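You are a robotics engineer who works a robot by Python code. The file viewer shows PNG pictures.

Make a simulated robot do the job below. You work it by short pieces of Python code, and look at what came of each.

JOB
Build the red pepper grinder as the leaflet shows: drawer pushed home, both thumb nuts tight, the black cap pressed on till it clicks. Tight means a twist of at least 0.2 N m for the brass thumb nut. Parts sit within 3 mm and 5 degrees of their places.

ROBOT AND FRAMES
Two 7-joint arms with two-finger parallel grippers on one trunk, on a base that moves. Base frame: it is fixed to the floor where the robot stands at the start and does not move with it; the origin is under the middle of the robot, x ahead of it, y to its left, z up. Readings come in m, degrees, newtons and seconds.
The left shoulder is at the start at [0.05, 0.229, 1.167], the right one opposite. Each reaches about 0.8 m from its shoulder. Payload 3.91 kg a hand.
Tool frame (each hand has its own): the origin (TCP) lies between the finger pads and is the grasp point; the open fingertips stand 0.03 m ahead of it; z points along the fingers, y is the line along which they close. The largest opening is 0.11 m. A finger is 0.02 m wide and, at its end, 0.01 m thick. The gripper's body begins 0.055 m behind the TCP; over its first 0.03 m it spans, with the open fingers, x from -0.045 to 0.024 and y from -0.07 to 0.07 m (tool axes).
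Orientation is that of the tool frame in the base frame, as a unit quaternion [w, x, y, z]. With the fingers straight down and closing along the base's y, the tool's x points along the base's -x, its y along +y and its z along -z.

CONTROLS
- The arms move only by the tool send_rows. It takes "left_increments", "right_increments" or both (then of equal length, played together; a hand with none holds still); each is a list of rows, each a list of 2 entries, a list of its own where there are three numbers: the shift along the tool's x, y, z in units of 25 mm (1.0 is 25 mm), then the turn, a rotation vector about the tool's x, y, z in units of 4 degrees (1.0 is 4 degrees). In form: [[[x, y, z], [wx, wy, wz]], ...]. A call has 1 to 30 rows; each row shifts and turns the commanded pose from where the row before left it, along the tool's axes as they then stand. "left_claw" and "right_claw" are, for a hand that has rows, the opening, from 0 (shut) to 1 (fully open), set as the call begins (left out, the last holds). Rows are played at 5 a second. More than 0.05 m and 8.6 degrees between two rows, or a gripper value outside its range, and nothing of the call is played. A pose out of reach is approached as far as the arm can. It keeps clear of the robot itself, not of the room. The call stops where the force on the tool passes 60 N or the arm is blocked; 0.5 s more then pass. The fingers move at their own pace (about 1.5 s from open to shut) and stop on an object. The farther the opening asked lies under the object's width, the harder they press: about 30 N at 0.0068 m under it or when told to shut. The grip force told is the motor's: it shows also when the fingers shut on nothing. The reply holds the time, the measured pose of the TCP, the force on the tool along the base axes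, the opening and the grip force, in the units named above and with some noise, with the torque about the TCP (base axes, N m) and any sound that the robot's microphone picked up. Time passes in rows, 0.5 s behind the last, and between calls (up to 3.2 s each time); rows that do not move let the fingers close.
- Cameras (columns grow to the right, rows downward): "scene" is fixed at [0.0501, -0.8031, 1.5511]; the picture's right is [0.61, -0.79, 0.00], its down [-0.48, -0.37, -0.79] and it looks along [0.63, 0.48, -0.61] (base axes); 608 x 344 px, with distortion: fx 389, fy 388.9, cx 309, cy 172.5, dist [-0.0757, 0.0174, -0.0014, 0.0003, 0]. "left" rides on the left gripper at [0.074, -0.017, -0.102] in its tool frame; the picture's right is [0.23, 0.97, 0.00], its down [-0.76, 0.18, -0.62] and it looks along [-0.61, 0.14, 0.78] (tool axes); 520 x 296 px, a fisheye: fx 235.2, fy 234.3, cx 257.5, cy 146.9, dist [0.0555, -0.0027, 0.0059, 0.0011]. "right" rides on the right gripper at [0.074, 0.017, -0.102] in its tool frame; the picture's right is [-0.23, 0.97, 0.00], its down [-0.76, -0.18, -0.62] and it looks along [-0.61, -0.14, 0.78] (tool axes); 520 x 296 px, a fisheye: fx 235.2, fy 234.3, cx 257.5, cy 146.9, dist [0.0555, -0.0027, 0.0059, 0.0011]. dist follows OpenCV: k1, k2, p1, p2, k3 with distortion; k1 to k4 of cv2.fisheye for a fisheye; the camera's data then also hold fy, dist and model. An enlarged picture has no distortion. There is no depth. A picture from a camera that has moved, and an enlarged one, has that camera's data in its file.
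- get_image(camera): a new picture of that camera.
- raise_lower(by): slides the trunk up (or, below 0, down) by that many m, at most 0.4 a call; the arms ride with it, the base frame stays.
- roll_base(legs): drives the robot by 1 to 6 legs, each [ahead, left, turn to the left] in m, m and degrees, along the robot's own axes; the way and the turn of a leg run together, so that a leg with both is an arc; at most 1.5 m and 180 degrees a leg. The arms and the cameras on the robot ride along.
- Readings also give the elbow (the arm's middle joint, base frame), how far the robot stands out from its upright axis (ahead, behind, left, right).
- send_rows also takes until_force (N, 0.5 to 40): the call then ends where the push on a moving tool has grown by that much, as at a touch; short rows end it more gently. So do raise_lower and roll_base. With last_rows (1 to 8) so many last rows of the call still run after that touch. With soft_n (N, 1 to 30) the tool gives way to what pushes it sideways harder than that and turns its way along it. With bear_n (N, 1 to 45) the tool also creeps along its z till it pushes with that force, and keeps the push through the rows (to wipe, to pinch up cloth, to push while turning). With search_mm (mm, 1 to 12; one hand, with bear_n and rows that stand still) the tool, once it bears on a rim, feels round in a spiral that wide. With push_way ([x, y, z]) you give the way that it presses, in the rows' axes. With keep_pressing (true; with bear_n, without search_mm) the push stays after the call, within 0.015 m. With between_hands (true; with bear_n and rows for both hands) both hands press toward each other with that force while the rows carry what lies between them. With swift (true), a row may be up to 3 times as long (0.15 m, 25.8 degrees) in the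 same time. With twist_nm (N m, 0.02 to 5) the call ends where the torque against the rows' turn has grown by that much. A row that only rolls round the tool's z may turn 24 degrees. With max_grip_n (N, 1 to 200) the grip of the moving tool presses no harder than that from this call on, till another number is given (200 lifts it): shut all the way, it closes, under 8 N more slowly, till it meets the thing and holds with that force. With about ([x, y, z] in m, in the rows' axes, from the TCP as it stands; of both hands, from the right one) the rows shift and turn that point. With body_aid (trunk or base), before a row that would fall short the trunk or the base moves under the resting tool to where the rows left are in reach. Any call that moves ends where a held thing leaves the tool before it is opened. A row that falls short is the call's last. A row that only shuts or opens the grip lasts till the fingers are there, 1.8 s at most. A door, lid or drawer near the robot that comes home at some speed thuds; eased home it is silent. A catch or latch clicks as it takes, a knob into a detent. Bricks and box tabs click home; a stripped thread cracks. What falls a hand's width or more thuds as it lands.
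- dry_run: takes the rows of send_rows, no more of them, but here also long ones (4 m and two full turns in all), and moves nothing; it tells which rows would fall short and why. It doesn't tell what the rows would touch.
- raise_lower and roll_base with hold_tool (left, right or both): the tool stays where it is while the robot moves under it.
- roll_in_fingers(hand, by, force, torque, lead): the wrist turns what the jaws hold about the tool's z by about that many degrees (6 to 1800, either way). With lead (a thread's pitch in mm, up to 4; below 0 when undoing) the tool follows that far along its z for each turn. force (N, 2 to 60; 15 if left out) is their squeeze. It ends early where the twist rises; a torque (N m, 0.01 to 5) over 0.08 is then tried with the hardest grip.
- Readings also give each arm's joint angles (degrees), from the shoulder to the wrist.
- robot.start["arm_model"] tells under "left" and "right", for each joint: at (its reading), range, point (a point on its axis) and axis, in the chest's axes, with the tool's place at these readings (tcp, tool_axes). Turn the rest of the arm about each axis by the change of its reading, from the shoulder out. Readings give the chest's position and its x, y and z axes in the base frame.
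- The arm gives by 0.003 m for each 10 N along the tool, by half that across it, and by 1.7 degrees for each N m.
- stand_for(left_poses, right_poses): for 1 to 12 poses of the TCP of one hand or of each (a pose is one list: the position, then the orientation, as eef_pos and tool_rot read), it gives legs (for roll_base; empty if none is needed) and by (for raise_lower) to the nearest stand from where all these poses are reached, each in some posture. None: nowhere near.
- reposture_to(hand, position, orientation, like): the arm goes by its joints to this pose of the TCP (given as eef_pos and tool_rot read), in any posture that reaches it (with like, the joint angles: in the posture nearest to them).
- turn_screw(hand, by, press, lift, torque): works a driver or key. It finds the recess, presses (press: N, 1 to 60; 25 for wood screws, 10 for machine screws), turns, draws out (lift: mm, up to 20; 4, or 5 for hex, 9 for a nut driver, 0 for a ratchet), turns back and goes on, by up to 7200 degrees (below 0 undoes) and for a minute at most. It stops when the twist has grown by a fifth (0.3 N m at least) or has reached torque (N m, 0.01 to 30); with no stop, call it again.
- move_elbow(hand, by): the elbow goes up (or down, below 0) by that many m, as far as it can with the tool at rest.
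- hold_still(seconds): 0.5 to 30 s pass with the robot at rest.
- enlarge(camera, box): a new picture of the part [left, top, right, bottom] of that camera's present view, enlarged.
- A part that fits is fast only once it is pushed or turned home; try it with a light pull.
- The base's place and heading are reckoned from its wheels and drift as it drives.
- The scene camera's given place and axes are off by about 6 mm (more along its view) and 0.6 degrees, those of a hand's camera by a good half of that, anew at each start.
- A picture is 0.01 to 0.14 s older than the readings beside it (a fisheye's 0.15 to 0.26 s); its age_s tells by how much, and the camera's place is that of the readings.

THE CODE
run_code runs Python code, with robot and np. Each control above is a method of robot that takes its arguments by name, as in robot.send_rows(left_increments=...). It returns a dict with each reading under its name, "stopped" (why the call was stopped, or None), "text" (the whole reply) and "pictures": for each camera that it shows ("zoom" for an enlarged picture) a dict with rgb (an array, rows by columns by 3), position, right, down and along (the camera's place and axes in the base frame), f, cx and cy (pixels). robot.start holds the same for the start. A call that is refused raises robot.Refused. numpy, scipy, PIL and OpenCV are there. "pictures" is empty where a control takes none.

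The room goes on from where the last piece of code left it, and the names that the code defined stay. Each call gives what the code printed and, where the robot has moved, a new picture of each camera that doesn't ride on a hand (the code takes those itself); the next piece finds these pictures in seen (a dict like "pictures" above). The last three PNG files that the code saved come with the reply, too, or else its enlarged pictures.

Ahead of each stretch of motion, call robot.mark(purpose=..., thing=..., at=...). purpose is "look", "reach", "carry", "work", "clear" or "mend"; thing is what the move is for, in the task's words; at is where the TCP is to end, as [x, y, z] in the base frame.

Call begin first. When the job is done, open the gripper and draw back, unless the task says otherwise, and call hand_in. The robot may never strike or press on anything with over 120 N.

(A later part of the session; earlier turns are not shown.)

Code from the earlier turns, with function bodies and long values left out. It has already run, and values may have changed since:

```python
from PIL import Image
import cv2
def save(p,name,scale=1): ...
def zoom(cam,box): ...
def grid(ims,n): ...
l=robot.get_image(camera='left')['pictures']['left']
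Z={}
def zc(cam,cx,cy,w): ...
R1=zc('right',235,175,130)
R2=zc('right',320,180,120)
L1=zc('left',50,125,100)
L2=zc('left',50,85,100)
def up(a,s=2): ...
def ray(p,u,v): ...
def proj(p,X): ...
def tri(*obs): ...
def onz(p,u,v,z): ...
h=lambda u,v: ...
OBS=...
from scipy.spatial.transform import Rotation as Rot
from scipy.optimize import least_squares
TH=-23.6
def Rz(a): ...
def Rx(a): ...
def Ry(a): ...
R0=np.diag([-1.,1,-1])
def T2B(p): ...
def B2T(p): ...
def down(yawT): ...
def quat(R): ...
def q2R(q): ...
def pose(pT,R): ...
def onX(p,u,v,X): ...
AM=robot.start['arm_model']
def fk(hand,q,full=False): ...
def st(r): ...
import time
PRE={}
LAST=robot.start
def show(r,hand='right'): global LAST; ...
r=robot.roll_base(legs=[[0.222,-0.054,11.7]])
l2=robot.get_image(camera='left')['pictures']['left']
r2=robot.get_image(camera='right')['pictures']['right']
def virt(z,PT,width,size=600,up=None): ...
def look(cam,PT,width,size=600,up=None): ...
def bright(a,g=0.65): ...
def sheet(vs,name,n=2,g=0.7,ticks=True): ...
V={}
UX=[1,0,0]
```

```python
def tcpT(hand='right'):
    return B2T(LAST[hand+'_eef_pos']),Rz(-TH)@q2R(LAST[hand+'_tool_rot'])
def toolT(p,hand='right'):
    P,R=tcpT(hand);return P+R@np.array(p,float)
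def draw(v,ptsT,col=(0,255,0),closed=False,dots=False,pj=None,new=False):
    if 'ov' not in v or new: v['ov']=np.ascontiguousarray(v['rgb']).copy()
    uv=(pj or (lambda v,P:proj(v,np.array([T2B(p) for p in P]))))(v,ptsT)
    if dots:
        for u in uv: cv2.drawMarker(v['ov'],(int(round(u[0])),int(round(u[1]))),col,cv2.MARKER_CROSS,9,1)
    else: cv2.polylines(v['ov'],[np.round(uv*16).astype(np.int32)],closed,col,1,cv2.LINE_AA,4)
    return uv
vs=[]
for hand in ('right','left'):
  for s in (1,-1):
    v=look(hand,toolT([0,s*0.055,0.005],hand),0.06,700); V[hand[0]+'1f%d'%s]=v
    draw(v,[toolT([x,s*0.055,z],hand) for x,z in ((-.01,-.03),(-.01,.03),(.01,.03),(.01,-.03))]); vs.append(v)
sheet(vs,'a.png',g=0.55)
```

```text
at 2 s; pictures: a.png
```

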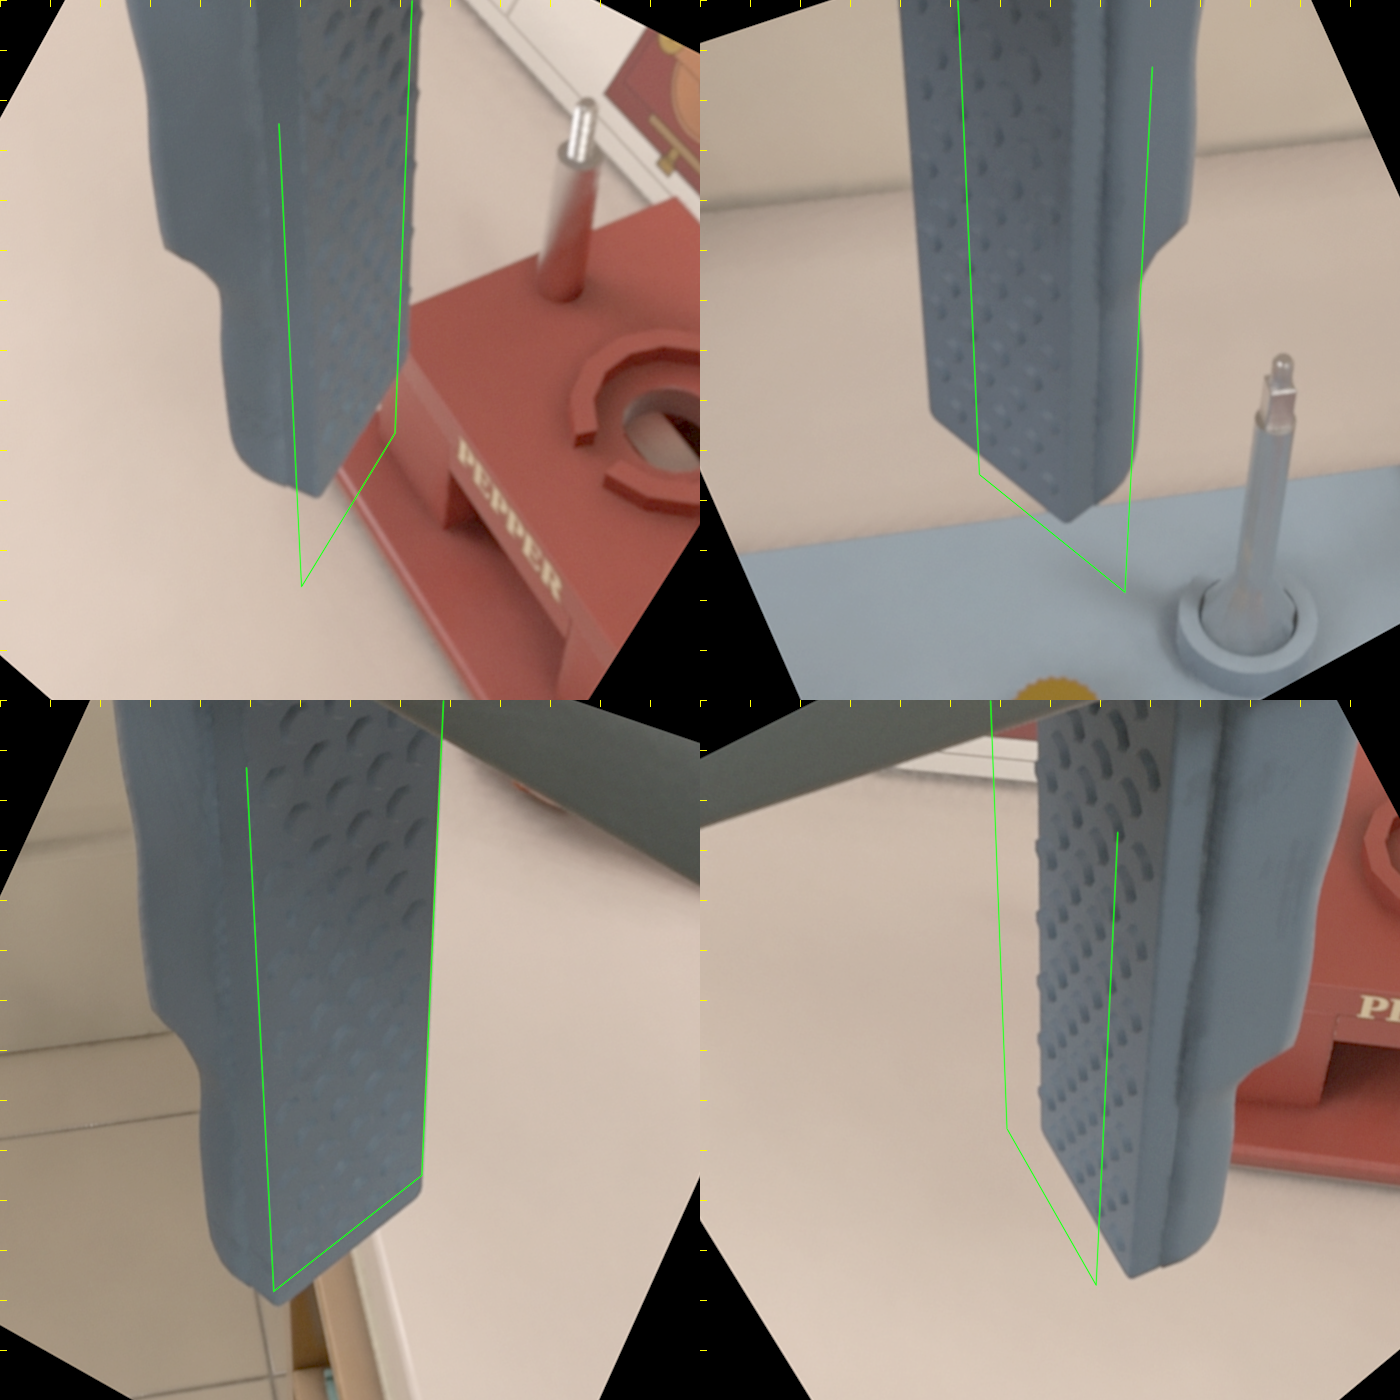

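```python
ST=robot.start
for z in list(Z.values()): z['cam']='scene';z['t']=0
for z in (R1,R2): z['cam']='right';z['t']=0;z['tcp']=(np.array(ST['right_eef_pos']),q2R(ST['right_tool_rot']))
for z in [L1,L2]+[PRE[k] for k in PRE if k[0]=='L']: z['cam']='left';z['t']=0;z['tcp']=(np.array(ST['left_eef_pos']),q2R(ST['left_tool_rot']))
O=[]  # (landmark, view,u,v,sigma_mm)
def add(v,s=0.3,**k):
    for n,(u,w) in k.items(): O.append((n,v,u,w,s))
for n in ('hopC','hopA','hopB','nut2','nut1','ring','cap','pin'):
    for (v,u,w) in OBS[n]: O.append((n,v,u,w,0.4))
add(L1,0.5,crankhole=h(69,385))
add(V['r1body'],postL=(272,213),postR=(742,533),tBL=(413,238),tBR=(935,584),tFR=(598,930),sTL=(218,685),sTR=(435,858),sBL=(230,763))
add(V['r1body'],0.5,studL=(264,145),studR=(750,468))
add(V['r1seat'],hole=(291.5,322.5))
add(V['r1ring'],ring=(295,293))
add(V['r1hop'],hopB=(79,187),hopC=(287,281),hopA=(483.5,370))
add(V['r1shaft'],0.4,shafttip=(245,113))
add(V['r1nut2'],nut2=(448,309),pin=(101,282))
add(V['r1cap'],cap=(296,313))
add(V['r1crank'],crankhole=(337,152),hub1=(321,87),hub2=(379,146),hub3=(352,219),hub4=(292,160))
add(V['scrank'],crankhole=(490,232),hub1=(518,183),hub2=(552,262),hub3=(462,282),hub4=(429,204))
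add(V['r1drawer'],0.5,dIn1=(127,283),dIn2=(131,106),dIn3=(420,362),dIn4=(411,194))
add(V['sdrawer'],0.5,dIn1=(87,208),dIn2=(224,101),dIn3=(352,362),dIn4=(487,242))
add(V['sshafttop'],0.4,shafttip=(287,131))
add(V['l1body'],postR=(778,236),tFR=(901,609),sTL=(383,778),hole=(483,487))
add(V['l1body'],0.5,studR=(785,158),sBL=(386,880))
add(V['l1ring'],ring=(378,279))
add(V['l1nut2'],nut2=(493.5,277),pin=(163,379))
add(V['sslot'],tFR=(425,313),sTL=(199,137),sTR=(330,293),sBL=(201,275))
add(Z['bodytop'],tFL=(53,114),tBL=(345,30),tBR=(578,259),hole=(309,182),postR=(404,129),studR=(404,72))
add(Z['body'],0.5,postL=(263.5,43),studL=(263.5,19))
FO=[(V['r1f1'],1,1,319,499),(V['r1f1'],-1,1,409,355),(V['r1f-1'],1,-1,367,523),(V['r1f-1'],-1,-1,231,413),
    (V['l1f1'],1,1,278,606),(V['l1f1'],-1,1,422,493),(V['l1f-1'],1,-1,430,579),(V['l1f-1'],-1,-1,342,430)]
SAMEZ=[('hopA','hopC'),('hopB','hopC'),('postL','postR'),('studL','studR'),('tBL','tBR'),('tFR','tBR'),('tFL','tBR'),('hole','tBR'),('nut1','nut2'),('sTL','sTR')]
SAMEXY=[('postL','studL'),('postR','studR')]
EXTRA=[]   # functions(landmarks,cal)->residual list
TO=[]      # tool points seen by another camera: (view,u,v,hand,t,tcp,point_fn,sigma)
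def rv(w): return Rot.from_rotvec(w).as_matrix()
def fixpose(hand,t,tcp,cal):
    P,R=tcp;n=cal['pose'].get((hand,t),np.zeros(6));return P+n[:3],rv(n[3:])@R
def corr(v,cal):
    """returns true origin and world rotation to apply on nominal rays (base frame)"""
    o=np.array(v['position'],float);e=cal[v['cam']]
    if v['cam']=='scene': o=o+e[:3];Q=rv(e[3:])
    else:
        P,R=v['tcp'];o=o+R@e[:3];Q=R@rv(e[3:])@R.T
        n=cal['pose'].get((v['cam'],v['t']),np.zeros(6));N=rv(n[3:]);o=P+n[:3]+N@(o-P);Q=N@Q
    if v['cam']=='scene' or v['t']==0:
        d=cal['odo'];D=rv([0,0,d[2]]);o=D@o+np.array([d[0],d[1],0]);Q=D@Q
    return o,Q
LM={}
def solve(verbose=True):
    global CAL,LM
    names=sorted({o[0] for o in O});poses=sorted({(o[1]['cam'],o[1]['t']) for o in O if o[1]['cam']!='scene'}|{(o[3],o[4]) for o in TO})
    sig=np.r_[[.006]*3,[.0105]*3,[.0035]*3,[.0061]*3,[.0035]*3,[.0061]*3,.004,.004,.006,.0005,.0005,.001,np.tile([.0005]*3+[.0015]*3,len(poses))]
    X0=[]
    for n in names:
        if n in LM: X0.append(T2B(LM[n]));continue
        ob=[(o[1],o[2],o[3]) for o in O if o[0]==n]
        X0.append(tri(*ob)[0] if len(ob)>1 else onz(*ob[0],0.9))
    rays=[ray(o[1],o[2],o[3])[1] for o in O];frays=[ray(f[0],f[3],f[4])[1] for f in FO];trays=[ray(*o[:3])[1] for o in TO]
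    def un(x):
        y=x[:len(sig)]*sig
        cal=dict(scene=y[0:6],left=y[6:12],right=y[12:18],odo=y[18:21],fing=y[21:24]+[.01,.055,.03],pose={p:y[24+6*i:30+6*i] for i,p in enumerate(poses)})
        return cal,dict(zip(names,x[len(sig):].reshape(-1,3)*.001))
    def res(x,det=False):
        cal,X=un(x);out=[x[:len(sig)]];C={}
        def cc(v):
            k=(v['cam'],0 if v['cam']=='scene' else v['t'])
            if k not in C: C[k]=corr(v,cal)
            return C[k]
        def rr_(P,v,d):
            o,Q=cc(v);d=Q@d;w=P-o;return (w-d*(w@d))*1000
        for ob,d in zip(O,rays):
            e=rr_(X[ob[0]],ob[1],d);out.append(e/ob[4])
            if det and np.linalg.norm(e)>0.6: print('  res',ob[0],ob[1]['cam'],ob[1]['t'],np.linalg.norm(e).round(2))
        for f,d in zip(FO,frays):
            P,R=fixpose(f[0]['cam'],f[0]['t'],f[0]['tcp'],cal);e=rr_(P+R@(cal['fing']*[f[1],f[2],1]),f[0],d);out.append(e/0.25)
            if det and np.linalg.norm(e)>0.3: print('  fing',f[0]['cam'],f[1:3],np.linalg.norm(e).round(2))
        for ob,d in zip(TO,trays):
            P,R=fixpose(ob[3],ob[4],ob[5],cal);e=rr_(P+R@ob[6](cal),ob[0],d);out.append(e/ob[7])
            if det: print('  tool',ob[0]['cam'],ob[4],B2T(e).round(2))
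        out.append([(X[a][2]-X[b][2])/.0002 for a,b in SAMEZ])
        for a,b in SAMEXY: out.append((X[a]-X[b])[:2]/.0002)
        out.append((X['postL']+X['postR']-2*X['hole'])[:2]/.0003)
        for f in EXTRA: out.append(f(X,cal))
        return np.concatenate(out)
    s=least_squares(res,np.r_[np.zeros(len(sig)),np.ravel(X0)*1000],loss='soft_l1',f_scale=2.5,max_nfev=15)
    CAL,X=un(s.x);LM={n:B2T(X[n]) for n in names}
    if verbose:
        res(s.x,True);cov=np.linalg.pinv(s.jac.T@s.jac);sd=np.sqrt(np.diag(cov))[len(sig):].reshape(-1,3)
        for k in ('scene','left','right'): print(k,(CAL[k][:3]*1000).round(1),np.degrees(CAL[k][3:]).round(2))
        print('odo',CAL['odo'],'fing',CAL['fing'],'cost',s.cost)
        for p in poses: print(p,(CAL['pose'][p][:3]*1000).round(2),np.degrees(CAL['pose'][p][3:]).round(2))
        for i,n in enumerate(names): print(n,LM[n],sd[i].round(1))
solve()
def cray(v,u,w):
    o,Q=corr(v,CAL);return B2T(o),B2T(Q@ray(v,u,w)[1])
def cz(v,u,w,z):
    o,d=cray(v,u,w);return o+d*(z-o[2])/d[2]
def cplane(v,u,w,P,n):
    o,d=cray(v,u,w);n=np.array(n,float);return o+d*((np.array(P)-o)@n)/(d@n)
def ctri(*obs):
    A=np.zeros((3,3));b=np.zeros(3);rs=[cray(*o) for o in obs]
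    for o,d in rs:
        M=np.eye(3)-np.outer(d,d);A+=M;b+=M@o
    X=np.linalg.solve(A,b)
    return X,[round(float(np.linalg.norm(np.cross(X-o,d)))*1000,2) for o,d in rs]
def cproj(v,PT):
    o,Q=corr(v,CAL);P=np.array([T2B(p) for p in np.atleast_2d(PT)])
    return proj(v,(P-o)@Q+np.array(v['position']))
def cdraw(v,P,**k): return draw(v,P,pj=cproj,**k)
def circ(c,r,n=48): return [np.array(c)+r*np.array([np.cos(a),np.sin(a),0]) for a in np.linspace(0,2*np.pi,n+1)]
```

```text
res nut2 scene 0 0.95
  res nut1 scene 0 0.77
  res nut1 left 0 0.91
  res ring scene 0 0.65
  res cap scene 0 0.83
  res cap right 0 0.69
  res pin scene 0 1.09
  res crankhole left 0 0.78
  res postL right 2.0 0.85
  res postR right 2.0 1.23
  res tBL right 2.0 0.84
  res tBR right 2.0 1.11
  res tFR right 2.0 0.79
  res sBL right 2.0 1.63
  res studL right 2.0 1.49
  res studR right 2.0 1.04
  res shafttip right 2.0 0.66
  res dIn1 right 2.0 0.64
  res dIn2 scene 2.0 0.68
  res tFR left 2.0 0.89
  res sTL left 2.0 0.74
  res hole left 2.0 3.22
  res studR left 2.0 0.71
  res nut2 left 2.0 0.75
  res tFR scene 2.0 0.65
  res sTL scene 2.0 0.83
  res sBL scene 2.0 1.47
  res tFL scene 0 1.25
  res tBR scene 0 0.79
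  res hole scene 0 1.62
  res studR scene 0 0.94
  res postL scene 0 0.62
  res studL scene 0 0.82
  fing right (1, 1) 0.67
  fing right (-1, 1) 0.87
  fing right (1, -1) 0.37
  fing right (-1, -1) 0.35
  fing left (1, -1) 0.49
scene [-2.4 -3.9  5.6] [-0.2   0.08  0.31]
left [-1.5  2.6 -0.6] [ 0.06 -0.57 -0.27]
right [ 5.9 -1.9  2.6] [-0.23 -0.36  0.1 ]
odo [0.0006 0.0005 0.0011] fing [0.0096 0.0548 0.0263] cost 276.9827672444059
('left', 0) [ 0.01  0.17 -0.01] [0.02 0.04 0.05]
('left', 2.0) [0.59 0.56 0.36] [-0.02 -0.09  0.02]
('right', 0) [ 0.01 -0.14 -0.54] [ 0.02  0.14 -0.06]
('right', 2.0) [ 0.56 -0.68  0.99] [ 0.03 -0.18  0.02]
cap [ 0.6919 -0.0139  0.8613] [1.3 0.9 2.6]
crankhole [ 0.8027 -0.3445  0.8592] [1.4 2.  2.6]
dIn1 [ 0.8872 -0.2204  0.8771] [1.6 1.8 2.7]
dIn2 [ 0.9384 -0.2195  0.876 ] [1.8 1.9 2.7]
dIn3 [ 0.8881 -0.3008  0.8783] [1.6 2.1 2.7]
dIn4 [ 0.9388 -0.3     0.8784] [1.7 2.2 2.7]
hole [0.818  0.1329 0.904 ] [1.7 1.  2.5]
hopA [ 0.7521 -0.2362  0.889 ] [1.2 1.5 2.5]
hopB [ 0.7869 -0.1282  0.8892] [1.3 1.2 2.5]
hopC [ 0.7695 -0.1821  0.8891] [1.3 1.4 2.5]
hub1 [ 0.8148 -0.3404  0.8594] [1.5 2.  2.6]
hub2 [ 0.8073 -0.3563  0.8564] [1.5 2.1 2.6]
hub3 [ 0.7908 -0.3485  0.858 ] [1.4 2.  2.6]
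hub4 [ 0.7985 -0.3327  0.8607] [1.4 2.  2.6]
nut1 [ 0.6905 -0.3334  0.8605] [1.3 1.8 2.7]
nut2 [ 0.8698 -0.0843  0.8605] [1.7 1.4 2.7]
pin [ 0.8832 -0.0208  0.8542] [1.8 1.3 2.7]
postL [0.8192 0.1927 0.9566] [2.  1.1 2.5]
postR [0.8165 0.0734 0.9592] [1.5 0.9 2.3]
ring [ 0.7654 -0.0594  0.8681] [1.4 1.1 2.5]
sBL [0.7654 0.1601 0.8512] [1.7 1.  2.7]
sTL [0.7649 0.1596 0.8842] [1.6 0.9 2.5]
sTR [0.7663 0.1002 0.8842] [1.5 0.9 2.5]
shafttip [ 0.8951 -0.1427  0.9593] [1.6 1.5 2.4]
studL [0.8192 0.1928 0.9749] [2.  1.1 2.4]
studR [0.8165 0.0734 0.977 ] [1.5 0.9 2.3]
tBL [0.871  0.2077 0.9023] [2.2 1.3 2.6]
tBR [0.8698 0.0632 0.9034] [1.8 1.1 2.5]
tFL [0.77   0.2086 0.9027] [2.  1.5 2.6]
tFR [0.7667 0.0598 0.9059] [1.4 0.9 2.4]
at 2 s; pictures: none, as the robot has not moved
```

```python
def ang(a,b,D): 
    return (B2T(ray(*a)[1]-ray(*b)[1])*D*1000).round(2)
print(ang((V['r1body'],272,213),(V['r1f1'],579,155),0.4))
print(ang((V['r1body'],413,238),(V['r1f1'],676,197),0.45))
print(ang((V['r1body'],495.5,544),(V['r1seat'],291.5,322.5),0.42))
print(ang((V['r1shaft'],245,113),(V['r1f-1'],583,360),0.4))
print(ang((V['sslot'],425,313),(Z['body'],289,236),1.1))
print(ang((V['sslot'],492,56),(Z['bodytop'],309,182),1.1))
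print(ang((Z['body'],430,188),(Z['bodytop'],578,259),1.1))
print(ang((Z['body'],189,122),(Z['bodytop'],53,114),1.1))
print(ang((Z['crank'],479,150),(V['scrank'],490,232),.9))
for k in V: print(k,V[k]['position'],V[k]['src']['along'],V[k]['src']['f'],V[k]['src']['cx'],V[k]['src']['cy'],[kk for kk in V[k]['src'] if kk not in ('rgb','position','right','down','along','f','cx','cy')])
print(r2['position'],r2['along'],LAST['right_eef_pos'],LAST['right_tool_rot'])
for v in (R1,V['r1body'],L1,V['l1body']):
    P,R=v['tcp'];print(R.T@(v['position']-P),R.T@v.get('src',v)['along'])
```

```text
[0.18 0.2  0.27]
[-0.12  0.25  0.09]
[-0.04 -0.2  -0.13]
[ 0.05 -0.17  0.1 ]
[-0.35  0.48  0.36]
[-0.04 -0.21 -0.3 ]
[-0.11  0.6   0.64]
[ 0.4  -0.05  0.19]
[-0.05 -0.09 -0.07]
r1body [ 0.559  -0.2904  1.251 ] [ 0.6229 -0.015  -0.7821] 1060.5 7.0 310.6 ['age_s']
r1seat [ 0.559  -0.2904  1.251 ] [ 0.6229 -0.015  -0.7821] 1939.8 -167.3 367.9 ['age_s']
r1ring [ 0.559  -0.2904  1.251 ] [ 0.6229 -0.015  -0.7821] 1939.8 607.2 1012.0 ['age_s']
r1hop [ 0.559  -0.2904  1.251 ] [ 0.6229 -0.015  -0.7821] 877.1 792.4 739.0 ['age_s']
r1drawer [ 0.559  -0.2904  1.251 ] [ 0.6229 -0.015  -0.7821] 996.0 1078.7 544.9 ['age_s']
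r1shaft [ 0.559  -0.2904  1.251 ] [ 0.6229 -0.015  -0.7821] 1435.4 1009.2 461.2 ['age_s']
r1nut2 [ 0.559  -0.2904  1.251 ] [ 0.6229 -0.015  -0.7821] 1936.1 727.4 571.7 ['age_s']
r1cap [ 0.559  -0.2904  1.251 ] [ 0.6229 -0.015  -0.7821] 1939.8 240.1 1302.8 ['age_s']
r1crank [ 0.559  -0.2904  1.251 ] [ 0.6229 -0.015  -0.7821] 895.2 1207.1 898.4 ['age_s']
l1body [ 0.512  -0.018   1.2362] [ 0.5645  0.2625 -0.7826] 575.2 788.7 411.7 ['age_s']
l1ring [ 0.512  -0.018   1.2362] [ 0.5645  0.2625 -0.7826] 861.2 1399.8 937.6 ['age_s']
l1nut2 [ 0.512  -0.018   1.2362] [ 0.5645  0.2625 -0.7826] 762.6 1324.4 663.1 ['age_s']
sdrawer [ 0.0501 -0.8031  1.5511] [ 0.6285  0.4847 -0.6083] 2302.1 -333.9 -200.3 ['age_s']
sslot [ 0.0501 -0.8031  1.5511] [ 0.6285  0.4847 -0.6083] 3339.0 440.9 239.7 ['age_s']
sshafttop [ 0.0501 -0.8031  1.5511] [ 0.6285  0.4847 -0.6083] 5738.2 -809.1 30.6 ['age_s']
scrank [ 0.0501 -0.8031  1.5511] [ 0.6285  0.4847 -0.6083] 2599.5 -202.9 -530.1 ['age_s']
r1f1 [ 0.559  -0.2904  1.251 ] [ 0.6229 -0.015  -0.7821] 819.6 -142.2 391.8 ['age_s']
r1f-1 [ 0.559  -0.2904  1.251 ] [ 0.6229 -0.015  -0.7821] 1026.7 683.3 237.3 ['age_s']
l1f1 [ 0.512  -0.018   1.2362] [ 0.5645  0.2625 -0.7826] 1032.0 -176.9 242.3 ['age_s']
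l1f-1 [ 0.512  -0.018   1.2362] [ 0.5645  0.2625 -0.7826] 842.3 650.0 398.8 ['age_s']
[ 0.559  -0.2904  1.251 ] [ 0.6229 -0.015  -0.7821] [0.6346, -0.2919, 1.1504] [0.0, -0.103, 0.995, 0.0]
[ 0.0731  0.0171 -0.1022] [-0.6072 -0.1412  0.7819]
[ 0.0737  0.017  -0.1006] [-0.6066 -0.1423  0.7821]
[ 0.0746 -0.0156 -0.1011] [-0.6086  0.1411  0.7808]
[ 0.0736 -0.0192 -0.1024] [-0.606   0.1425  0.7826]
at 2 s; pictures: none, as the robot has not moved
```

```python
def mount(hand):
    s=1 if hand=='right' else -1
    a=np.array([-0.608,-s*0.1412,0.7813]);a/=np.linalg.norm(a);rt=np.array([-s*0.2262,0.9741,0]);rt-=a*(rt@a);rt/=np.linalg.norm(rt)
    return np.array([0.074,s*0.017,-0.102]),np.stack([rt,np.cross(a,rt),a],1)
def camR(v):
    if 'Rn' not in v:
        z=v.get('src',v);U,_,Wt=np.linalg.svd(np.stack([z['right'],z['down'],z['along']],1));v['Rn']=U@Wt
    return v['Rn']
def vtcp(v):
    if 'vt' not in v:
        m,M=mount(v['cam']);R=camR(v)@M.T;v['vt']=(np.array(v['position'])-R@m,R)
    return v['vt']
def corr(v,cal):
    o=np.array(v['position'],float);e=cal[v['cam']];Rc=camR(v);k=cal['k'][v['cam']]
    K=Rc@np.array([[1+k[0],0,k[1]],[0,1+k[0]+k[3],k[2]],[0,0,1]])@Rc.T
    if v['cam']=='scene': o=o+e[:3];Q=rv(e[3:])
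    else:
        P,R=vtcp(v);o=o+R@e[:3];Q=R@rv(e[3:])@R.T
        n=cal['pose'].get((v['cam'],v['t']),np.zeros(6));N=rv(n[3:]);o=P+n[:3]+N@(o-P);Q=N@Q
    if v['cam']=='scene' or v['t']==0:
        d=cal['odo'];D=rv([0,0,d[2]]);o=D@o+np.array([d[0],d[1],0]);Q=D@Q
    return o,Q@K
KS=[.01,.005,.005,.002]
def solve(verbose=True,loss='soft_l1',lm=True):
    global CAL,LM
    names=sorted({o[0] for o in O});poses=sorted({(o[1]['cam'],o[1]['t']) for o in O if o[1]['cam']!='scene'}|{(o[3],o[4]) for o in TO})
    sig=np.r_[[.006]*3,[.0105]*3,[.0035]*3,[.0061]*3,[.0035]*3,[.0061]*3,.004,.004,.006,.0005,.0005,.001,KS*3,np.tile([.0007]*3+[.0012]*3,len(poses))]
    X0=[]
    for n in names:
        if n in LM: X0.append(T2B(LM[n]));continue
        ob=[(o[1],o[2],o[3]) for o in O if o[0]==n]
        X0.append(tri(*ob)[0] if len(ob)>1 else onz(*ob[0],0.9))
    rays=[ray(o[1],o[2],o[3])[1] for o in O];frays=[ray(f[0],f[3],f[4])[1] for f in FO];trays=[ray(*o[:3])[1] for o in TO]
    def un(x):
        y=x[:len(sig)]*sig
        cal=dict(scene=y[0:6],left=y[6:12],right=y[12:18],odo=y[18:21],fing=y[21:24]+[.01,.055,.03],k=dict(scene=y[24:28],left=y[28:32],right=y[32:36]),pose={p:y[36+6*i:42+6*i] for i,p in enumerate(poses)})
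        return cal,dict(zip(names,x[len(sig):].reshape(-1,3)*.001+np.array(X0)))
    def res(x,det=False):
        cal,X=un(x);out=[x[:len(sig)]];C={}
        def cc(v):
            k=(v['cam'],0 if v['cam']=='scene' else v['t'])
            if k not in C: C[k]=corr(v,cal)
            return C[k]
        def rr_(P,v,d):
            o,Q=cc(v);d=Q@d;d=d/np.sqrt(d@d);w=P-o;return (w-d*(w@d))*1000
        for ob,d in zip(O,rays):
            e=rr_(X[ob[0]],ob[1],d);out.append(e/ob[4])
            if det and np.linalg.norm(e)>0.6: print('  res',ob[0],ob[1]['cam'],ob[1]['t'],B2T(e).round(2))
        for f,d in zip(FO,frays):
            P,R=fixpose(f[0]['cam'],f[0]['t'],vtcp(f[0]),cal);pt=cal['fing']*[f[1],f[2],1]
            if len(f)>5: pt[1]-=f[2]*(0.11-f[5])/2
            e=rr_(P+R@pt,f[0],d);out.append(e/0.25)
            if det and np.linalg.norm(e)>0.3: print('  fing',f[0]['cam'],f[1:3],np.linalg.norm(e).round(2))
        for ob,d in zip(TO,trays):
            P,R=fixpose(ob[3],ob[4],ob[5],cal);e=rr_(P+R@ob[6](cal),ob[0],d);out.append(e/ob[7])
            if det: print('  tool',ob[0]['cam'],ob[4],B2T(e).round(2))
        out.append([(X[a][2]-X[b][2])/.0002 for a,b in SAMEZ])
        for a,b in SAMEXY: out.append((X[a]-X[b])[:2]/.0002)
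        out.append((X['postL']+X['postR']-2*X['hole'])[:2]/.0003)
        for f in EXTRA: out.append(f(X,cal))
        return np.concatenate(out)
    s=least_squares(res,np.zeros(len(sig)+3*len(X0)),max_nfev=12,method='lm') if False else least_squares(res,np.full(len(sig)+3*len(X0),0.5),max_nfev=12,ftol=1e-4)
    CAL,X=un(s.x);LM={n:B2T(X[n]) for n in names}
    if verbose:
        res(s.x,True);cov=np.linalg.pinv(s.jac.T@s.jac);sd=np.sqrt(np.diag(cov))[len(sig):].reshape(-1,3)
        for k in ('scene','left','right'): print(k,(CAL[k][:3]*1000).round(1),np.degrees(CAL[k][3:]).round(2),CAL['k'][k])
        print('odo',CAL['odo'],'fing',CAL['fing'],'cost',s.cost,s.nfev)
        for p in poses: print(p,(B2T(CAL['pose'][p][:3])*1000).round(2),np.degrees(B2T(CAL['pose'][p][3:])).round(2))
        if lm:
            for i,n in enumerate(names): print(n,LM[n],sd[i].round(1))
def cray(v,u,w):
    o,Q=corr(v,CAL);d=Q@ray(v,u,w)[1];return B2T(o),B2T(d/np.linalg.norm(d))
def cproj(v,PT):
    o,Q=corr(v,CAL);P=np.array([T2B(p) for p in np.atleast_2d(PT)])
    return proj(v,(P-o)@np.linalg.inv(Q).T+np.array(v['position']))
O[:]=[o if not(o[0]=='hole' and o[1] is V['l1body']) else ('hole',V['l1body'],483,481,0.4) for o in O]
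t0=time.time();solve();print(time.time()-t0)
```

```text
res sTL right 2.0 [-0.04  0.56  0.3 ]
  res sBL left 2.0 [-0.42  0.75 -0.37]
scene [-0.3 -0.5 -0.2] [-0.23  0.2   0.61] [-0.0016 -0.0012  0.0006  0.0009]
left [-2.1  0.4  0.1] [ 0.02  0.09 -0.2 ] [-0.0035 -0.001  -0.0007 -0.0002]
right [ 5.9 -1.9  5.5] [-0.22  0.22 -0.07] [-0.0029 -0.0009  0.0005 -0.0005]
odo [ 0.0042 -0.0013  0.0019] fing [0.0096 0.0552 0.0295] cost 31.14645505494687 7
('left', 0) [0.22 0.03 0.09] [-0.01 -0.02  0.03]
('left', 2.0) [-0.12  0.02 -0.29] [ 0.01  0.03 -0.02]
('right', 0) [-0.08 -0.01 -0.18] [ 0.02  0.03 -0.02]
('right', 2.0) [-0.02 -0.03  0.37] [ 0.   -0.03  0.02]
cap [ 0.6871 -0.0168  0.8617] [1.5 1.  2.8]
crankhole [ 0.798  -0.3429  0.8599] [1.7 2.3 3. ]
dIn1 [ 0.8801 -0.2196  0.8778] [2.  2.1 3. ]
dIn2 [ 0.9301 -0.2184  0.8767] [2.3 2.3 3. ]
dIn3 [ 0.8818 -0.2989  0.8787] [2.  2.4 3. ]
dIn4 [ 0.9315 -0.2978  0.8787] [2.2 2.6 3.1]
hole [0.809  0.1264 0.9066] [2.  1.1 2.5]
hopA [ 0.748  -0.2357  0.8887] [1.5 1.7 2.7]
hopB [ 0.7816 -0.1287  0.8887] [1.6 1.5 2.7]
hopC [ 0.7648 -0.1821  0.8887] [1.5 1.6 2.7]
hub1 [ 0.8098 -0.3388  0.8604] [1.7 2.4 3. ]
hub2 [ 0.8024 -0.3547  0.8576] [1.7 2.4 3.1]
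hub3 [ 0.7861 -0.3471  0.8592] [1.7 2.3 3. ]
hub4 [ 0.7936 -0.3313  0.8617] [1.7 2.3 3. ]
nut1 [ 0.6885 -0.3322  0.8598] [1.5 2.1 2.9]
nut2 [ 0.8627 -0.0856  0.8598] [2.1 1.6 2.9]
pin [ 0.8758 -0.0229  0.853 ] [2.3 1.5 3. ]
postL [0.8084 0.1824 0.9586] [2.1 1.2 2.3]
postR [0.8096 0.0706 0.9586] [1.8 1.  2.3]
ring [ 0.76   -0.0614  0.8677] [1.7 1.3 2.7]
sBL [0.7593 0.1565 0.8491] [2.1 1.3 2.9]
sTL [0.7584 0.1551 0.8836] [2.  1.1 2.6]
sTR [0.7598 0.0963 0.8837] [1.9 1.1 2.6]
shafttip [ 0.8877 -0.1425  0.9587] [1.9 1.7 2.5]
studL [0.8083 0.1824 0.9763] [2.1 1.2 2.2]
studR [0.8095 0.0706 0.9763] [1.8 1.  2.2]
tBL [0.8577 0.1959 0.9065] [2.4 1.4 2.5]
tBR [0.8591 0.0573 0.9065] [2.1 1.2 2.5]
tFL [0.7587 0.195  0.9065] [2.  1.4 2.5]
tFR [0.7603 0.0565 0.9065] [1.7 1.  2.5]
1.169487476348877
at 2 s; pictures: none, as the robot has not moved
```

```python
KS=[.002,.001,.001,.001]; solve(False)
for n in ('hole','postL','postR','sTL','sTR','sBL','dIn1','dIn2','dIn3','dIn4'): print(n,LM[n])
a,b=V['sdrawer'],V['r1drawer']
print('rear top near',ctri((a,66,210),(b,110,291)),'rear top far',ctri((a,222,83),(b,119,87)))
print('rear bottom near',ctri((a,68,306),(b,52,346)))
print('panel top near out',ctri((a,356,385),(b,456,391)),'far out',ctri((a,540,222),(b,441,164)))
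print('panel top near in',ctri((a,338,373),(b,437,388)),'far in',ctri((a,524,212),(b,426,159)))
print('panel bottom near out',ctri((a,357,494),(b,376,450)))
CMD={}
for hd in ('left','right'):
    P,R=vtcp(V[hd[0]+'1body']);P2,R2_=tcpT(hd)
    CMD[hd]=((B2T(P)+P2)/2,Rot.from_matrix([Rz(-TH)@R,R2_]).mean().as_matrix())
def dn(yaw,tilt=0): return Rz(yaw)@R0@Ry(tilt)
def path(start,wps,v=0.04,w=8.0,blend=0.03,n=None,ease=True):
    Ps=[np.array(start[0],float)]+[np.array(p,float) for p,_ in wps];Rs=[start[1]]
    for _,R in wps: Rs.append(Rs[-1] if R is None else R)
    dense=[]
    segs=[]
    for i in range(len(Ps)-1):
        L=np.linalg.norm(Ps[i+1]-Ps[i]);rvv=Rot.from_matrix(Rs[i].T@Rs[i+1]).as_rotvec();segs.append((L,rvv))
    def at(i,s): return Ps[i]+(Ps[i+1]-Ps[i])*s, Rs[i]@rv(segs[i][1]*s)
    def mix(A,B,s): return A[0]+(B[0]-A[0])*s, A[1]@rv(Rot.from_matrix(A[1].T@B[1]).as_rotvec()*s)
    for i,(L,_) in enumerate(segs):
        s0=0 if i==0 else min(.5,blend/max(L,1e-6));s1=1 if i==len(segs)-1 else 1-min(.5,blend/max(L,1e-6))
        dense+=[at(i,s) for s in np.linspace(s0,s1,40)]
        if i<len(segs)-1:
            A=at(i,s1);B=at(i,1);C=at(i+1,min(.5,blend/max(segs[i+1][0],1e-6)))
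            dense+=[mix(mix(A,B,s),mix(B,C,s),s) for s in np.linspace(0,1,20)[1:-1]]
    c=[0]
    for A,B in zip(dense[:-1],dense[1:]): c.append(c[-1]+max(np.linalg.norm(B[0]-A[0])/v,np.degrees(Rot.from_matrix(A[1].T@B[1]).magnitude())/w,1e-9))
    c=np.array(c);N=n or max(1,int(np.ceil(c[-1]+(1 if ease and c[-1]>1 else 0))))
    wt=np.ones(N)
    if ease and N>2: wt[0]=wt[-1]=.5
    out=[]
    for s in np.cumsum(wt)/wt.sum()*c[-1]:
        k=min(np.searchsorted(c,s),len(c)-1);out.append(mix(dense[k-1],dense[k],min(1,(s-c[k-1])/(c[k]-c[k-1]))))
    return out
def rows(start,poses):
    o=[];P,R=start
    for P2,R2 in poses:
        o.append([[float(x) for x in R.T@(P2-P)/0.025],[float(x) for x in np.degrees(Rot.from_matrix(R.T@R2).as_rotvec())/4]]);P,R=P2,R2
    return o
ZR=[[0,0,0],[0,0,0]]
def chestT():
    return B2T(LAST['chest position']),Rz(-TH)@np.array(LAST['chest axes']).T
def ik(hand,P,R,q0):
    cp,cR=chestT();Pc=cR.T@(P-cp);Rc=cR.T@R;rg=np.array(AM[hand]['range'])
    def f(q):
        p,r_=fk(hand,q);return np.r_[(p-Pc)*1000,np.degrees(Rot.from_matrix(r_@Rc.T).as_rotvec())*3,(q-q0)*0.02]
    s=least_squares(f,np.clip(q0,rg[:,0]+.1,rg[:,1]-.1),bounds=(rg[:,0],rg[:,1]));return s.x,np.linalg.norm(s.fun[:6])
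def visible(hand,P,R,pts):
    m,M=mount(hand);C=R@M;cam=dict(l2);cam.update(position=P+R@m,right=C[:,0],down=C[:,1],along=C[:,2]);return proj(cam,np.array(pts)).round(0).tolist(),(P+R@m).round(3)
pts=[[0.809,0.126,1.06],[0.809,0.126,0.906],[0.809,0.07,0.98],[0.809,0.182,0.98],[0.72,0.126,0.85]]
for P,yaw,tilt in (([0.65,0.30,1.03],-12,-48),([0.66,0.32,1.03],-20,-50),([0.63,0.28,1.02],-8,-52),([0.68,0.33,1.03],-28,-50)):
    R=dn(yaw,tilt);q=np.array(LAST['left_joint angles'])
    for p_,r_ in path(CMD['left'],[(P,R)]): q,e=ik('left',p_,r_,q)
    print(P,yaw,tilt,R[:,2],q.round(0),round(e,2),visible('left',np.array(P),R,pts))
    print(robot.dry_run(left_increments=rows(CMD['left'],path(CMD['left'],[(P,R)])))['text'])
pr=path(CMD['right'],[([0.905,-0.285,0.99],dn(-89,10))])
d=robot.dry_run(right_increments=rows(CMD['right'],pr));print(len(pr),d)
```

```text
hole [0.8086 0.1262 0.9072]
postL [0.8079 0.1821 0.9592]
postR [0.8091 0.0703 0.9591]
sTL [0.7579 0.1547 0.8842]
sTR [0.7594 0.096  0.8843]
sBL [0.7588 0.1562 0.8498]
dIn1 [ 0.8795 -0.2199  0.8786]
dIn2 [ 0.9296 -0.2188  0.8775]
dIn3 [ 0.8812 -0.2993  0.8796]
dIn4 [ 0.9308 -0.2981  0.8796]
rear top near (array([ 0.8764, -0.2161,  0.8778]), [0.46, 0.46]) rear top far (array([ 0.9332, -0.2149,  0.8784]), [0.13, 0.13])
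rear bottom near (array([ 0.8765, -0.2158,  0.847 ]), [0.35, 0.35])
panel top near out (array([ 0.8734, -0.3069,  0.8835]), [0.16, 0.16]) far out (array([ 0.9409, -0.3055,  0.8831]), [0.08, 0.08])
panel top near in (array([ 0.8732, -0.3016,  0.8834]), [0.26, 0.26]) far in (array([ 0.9408, -0.3008,  0.8833]), [0.22, 0.22])
panel bottom near out (array([ 0.8738, -0.3072,  0.8473]), [0.15, 0.15])
[0.65, 0.3, 1.03] -12 -48 [ 0.7269 -0.1545 -0.6691] [  89.   26.  -91.  110. -125.   53. -131.] 0.0 ([[134.0, 154.0], [159.0, 49.0], [115.0, 94.0], [182.0, 101.0], [143.0, -23.0]], array([0.524, 0.309, 1.043]))
every row is in reach
[0.66, 0.32, 1.03] -20 -50 [ 0.7198 -0.262  -0.6428] [  86.   29.  -87.  106. -116.   46. -150.] 0.0 ([[142.0, 150.0], [166.0, 48.0], [126.0, 93.0], [186.0, 98.0], [142.0, -19.0]], array([0.536, 0.347, 1.039]))
every row is in reach
[0.63, 0.28, 1.02] -8 -52 [ 0.7803 -0.1097 -0.6157] [  89.   25.  -95.  118. -139.   56. -114.] 0.0 ([[143.0, 153.0], [166.0, 47.0], [121.0, 92.0], [191.0, 102.0], [153.0, -24.0]], array([0.503, 0.281, 1.024]))
every row is in reach
[0.68, 0.33, 1.03] -28 -50 [ 0.6764 -0.3596 -0.6428] [  84.   28.  -84.   97. -101.   44. -172.] 0.01 ([[151.0, 151.0], [173.0, 50.0], [137.0, 96.0], [192.0, 99.0], [144.0, -15.0]], array([0.561, 0.374, 1.039]))
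every row is in reach
17 {'stopped': None, 'text': 'every row is in reach', 'every row is in reach': '', 'pictures': {}}
at 2 s; pictures: scene
```

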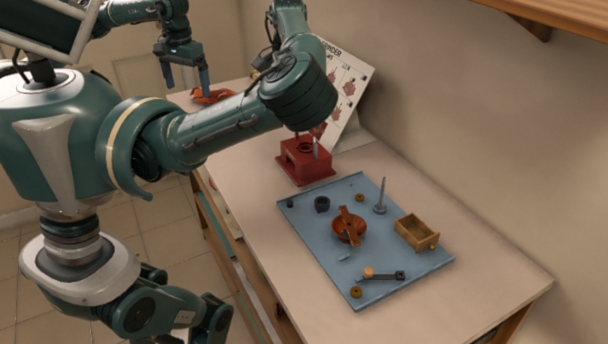

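```python
def go(right=None,left=None,rc=None,lc=None,hold=0,dry=True,pk={},**kw):
    global LAST
    ps={hd:path(CMD[hd],w,**pk) for hd,w in (('right',right),('left',left)) if w is not None}
    N=max(len(p) for p in ps.values())
    if len(ps)>1: ps={hd:path(CMD[hd],w,**{**pk,'n':N}) for hd,w in (('right',right),('left',left))}
    a={hd+'_increments':rows(CMD[hd],p)+[ZR]*hold for hd,p in ps.items()}
    assert N+hold<=30,N
    if dry:
        d=robot.dry_run(**a)
        if 'every row is in reach' not in d['text']: raise Exception(d['text'])
    if rc is not None: a['right_claw']=rc/0.11
    if lc is not None: a['left_claw']=lc/0.11
    r=robot.send_rows(**a,**kw)
    for hd,p in ps.items():
        show(r,hd);P,R=tcpT(hd);e=P-p[-1][0];er=np.degrees(Rot.from_matrix(R@p[-1][1].T).as_rotvec())
        print('   rows',N,'err mm',(e*1000).round(1),'deg',er.round(2))
        CMD[hd]=p[-1] if r['stopped'] is None else (P,R)
    extra(r)
    return r
KNOWN=('t:','left_','right_','trunk travel','robot x','stands out','chest ')
def extra(r):
    for ln in r['text'].split('\n'):
        if not ln.startswith(KNOWN): print('   >>',ln)
def mark(p,t,P): robot.mark(purpose=p,thing=t,at=[float(x) for x in T2B(P)])
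def both(name='c.png'):
    a=robot.get_image(camera='left')['pictures']['left']; b=robot.get_image(camera='right')['pictures']['right']
    Image.fromarray(bright(up(grid([a['rgb'],b['rgb']],1),1.6),.8)).save(name)
Rd=dn(-88.7,10);Gd=np.array([0.9063,-0.286,0.887]);pre=Gd-0.075*Rd[:,2]
PL,RL=np.array([0.64,0.31,1.03]),dn(-15,-42)
print(visible('left',PL,RL,[[0.809,0.126,1.03],[0.759,0.126,0.85],[0.72,0.126,0.85]]))
mark('reach','drawer',Gd)
r=go(right=[(pre-0.04*Rd[:,2],Rd),(pre,Rd)],left=[(PL,RL)],rc=0.082,lc=0.012)
print(r['chest position'],r['right_elbow'])
both()
```

```text
([[141.0, 149.0], [158.0, 22.0], [146.0, 4.0]], array([0.517, 0.325, 1.056]))
t 6.0 stopped None | T pos [ 0.9076 -0.2996  0.9617] z [-0.0043  0.1707 -0.9853] yaw -88.82 open 0.082 grip 0.2 F [-0.5 -1.1  0.8] M [ 0.   -0.01  0.01] q [24.9, 80.4, -11.8, 53.3, -95.1, 95.5, -89.2]
   rows 18 err mm [ 1.  -0.6  0.8] deg [-0.17  0.04 -0.12]
t 6.0 stopped None | T pos [0.6413 0.3108 1.0297] z [ 0.6441 -0.1726 -0.7452] yaw -15.01 open 0.012 grip 0.0 F [0.5 0.3 0.5] M [-0.01 -0.02  0.02] q [88.2, 26.6, -87.0, 108.0, -114.8, 57.4, -142.5]
   rows 18 err mm [ 1.3  0.8 -0.3] deg [ 0.05  0.17 -0.01]
   >> left joints allow a turn about the tool's z of: [120.0, -360.0]
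   >> right joints allow a turn about the tool's z of: [260.0, -80.0]
[0.2327, -0.0304, 1.1665] [0.4293, -0.5352, 1.1258]
at 6 s; pictures: scene, c.png
```

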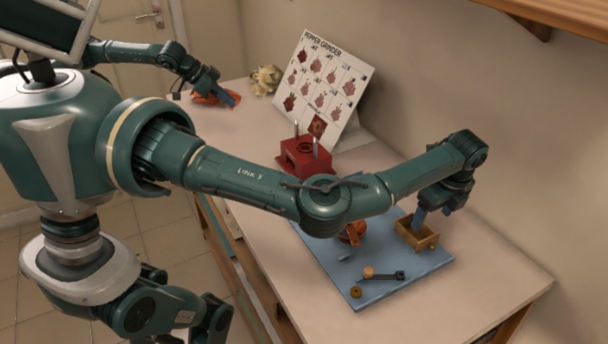

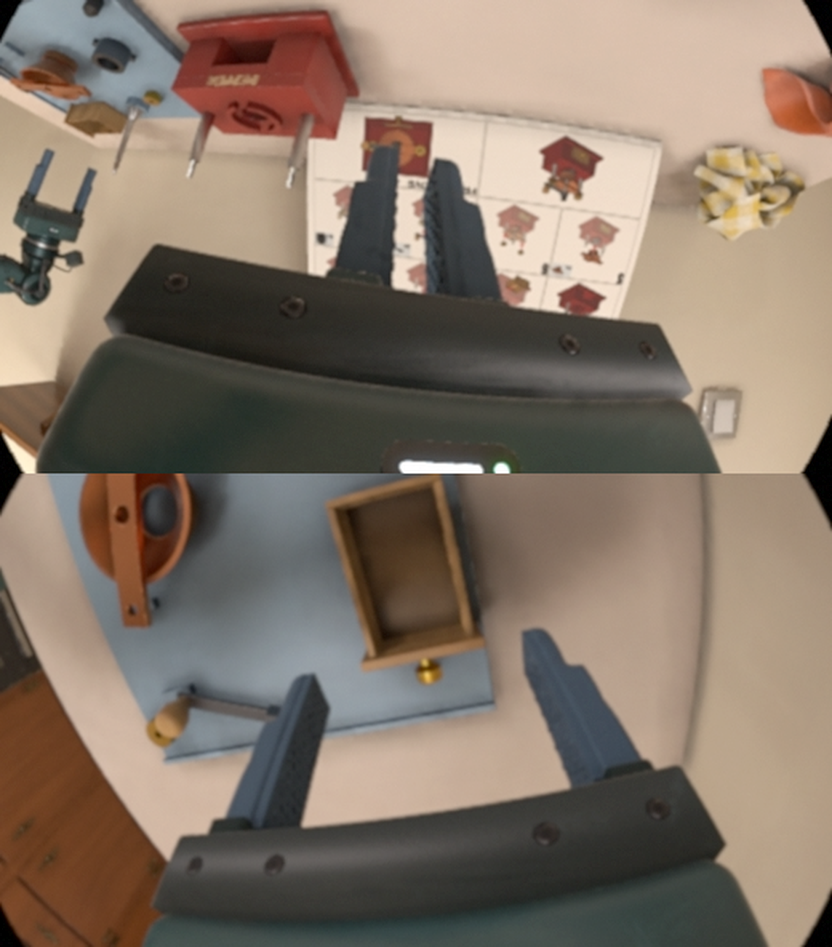

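```python
def ov(v,names=None,col=(0,255,0)):
    cdraw(v,[LM[n] for n in (names or LM)],dots=True,new=True,col=col);return v
def fingers(v,hand='right',col=(255,255,0)):
    op=LAST[hand+'_opening']/2;P,R=CMD[hand]
    for s in (1,-1): cdraw(v,[P+R@np.array([x,s*op,z]) for x,z in ((-.0096,0),(-.0096,.0295),(.0096,.0295),(.0096,0))],col=col)
V['r2drawer']=ov(look('right',[0.906,-0.265,0.875],0.12,800,up=UX))
V['r2hop']=ov(look('right',[0.756,-0.21,0.889],0.09,800))
V['r2crank']=ov(look('right',[0.745,-0.335,0.86],0.12,800))
V['s2f']=ov(look('scene',[0.906,-0.29,0.91],0.14,800));fingers(V['s2f'])
V['l2body']=ov(look('left',[0.80,0.126,0.91],0.19,1000))
V['l2tray']=ov(look('left',[0.88,-0.17,0.91],0.16,1000));fingers(V['l2tray'])
sheet([V[k] for k in ('r2drawer','r2hop')],'a.png')
sheet([V[k] for k in ('r2crank','s2f')],'b.png')
sheet([V[k] for k in ('l2body','l2tray')],'c.png')
```

```text
at 6 s; pictures: a.png, b.png, c.png
```

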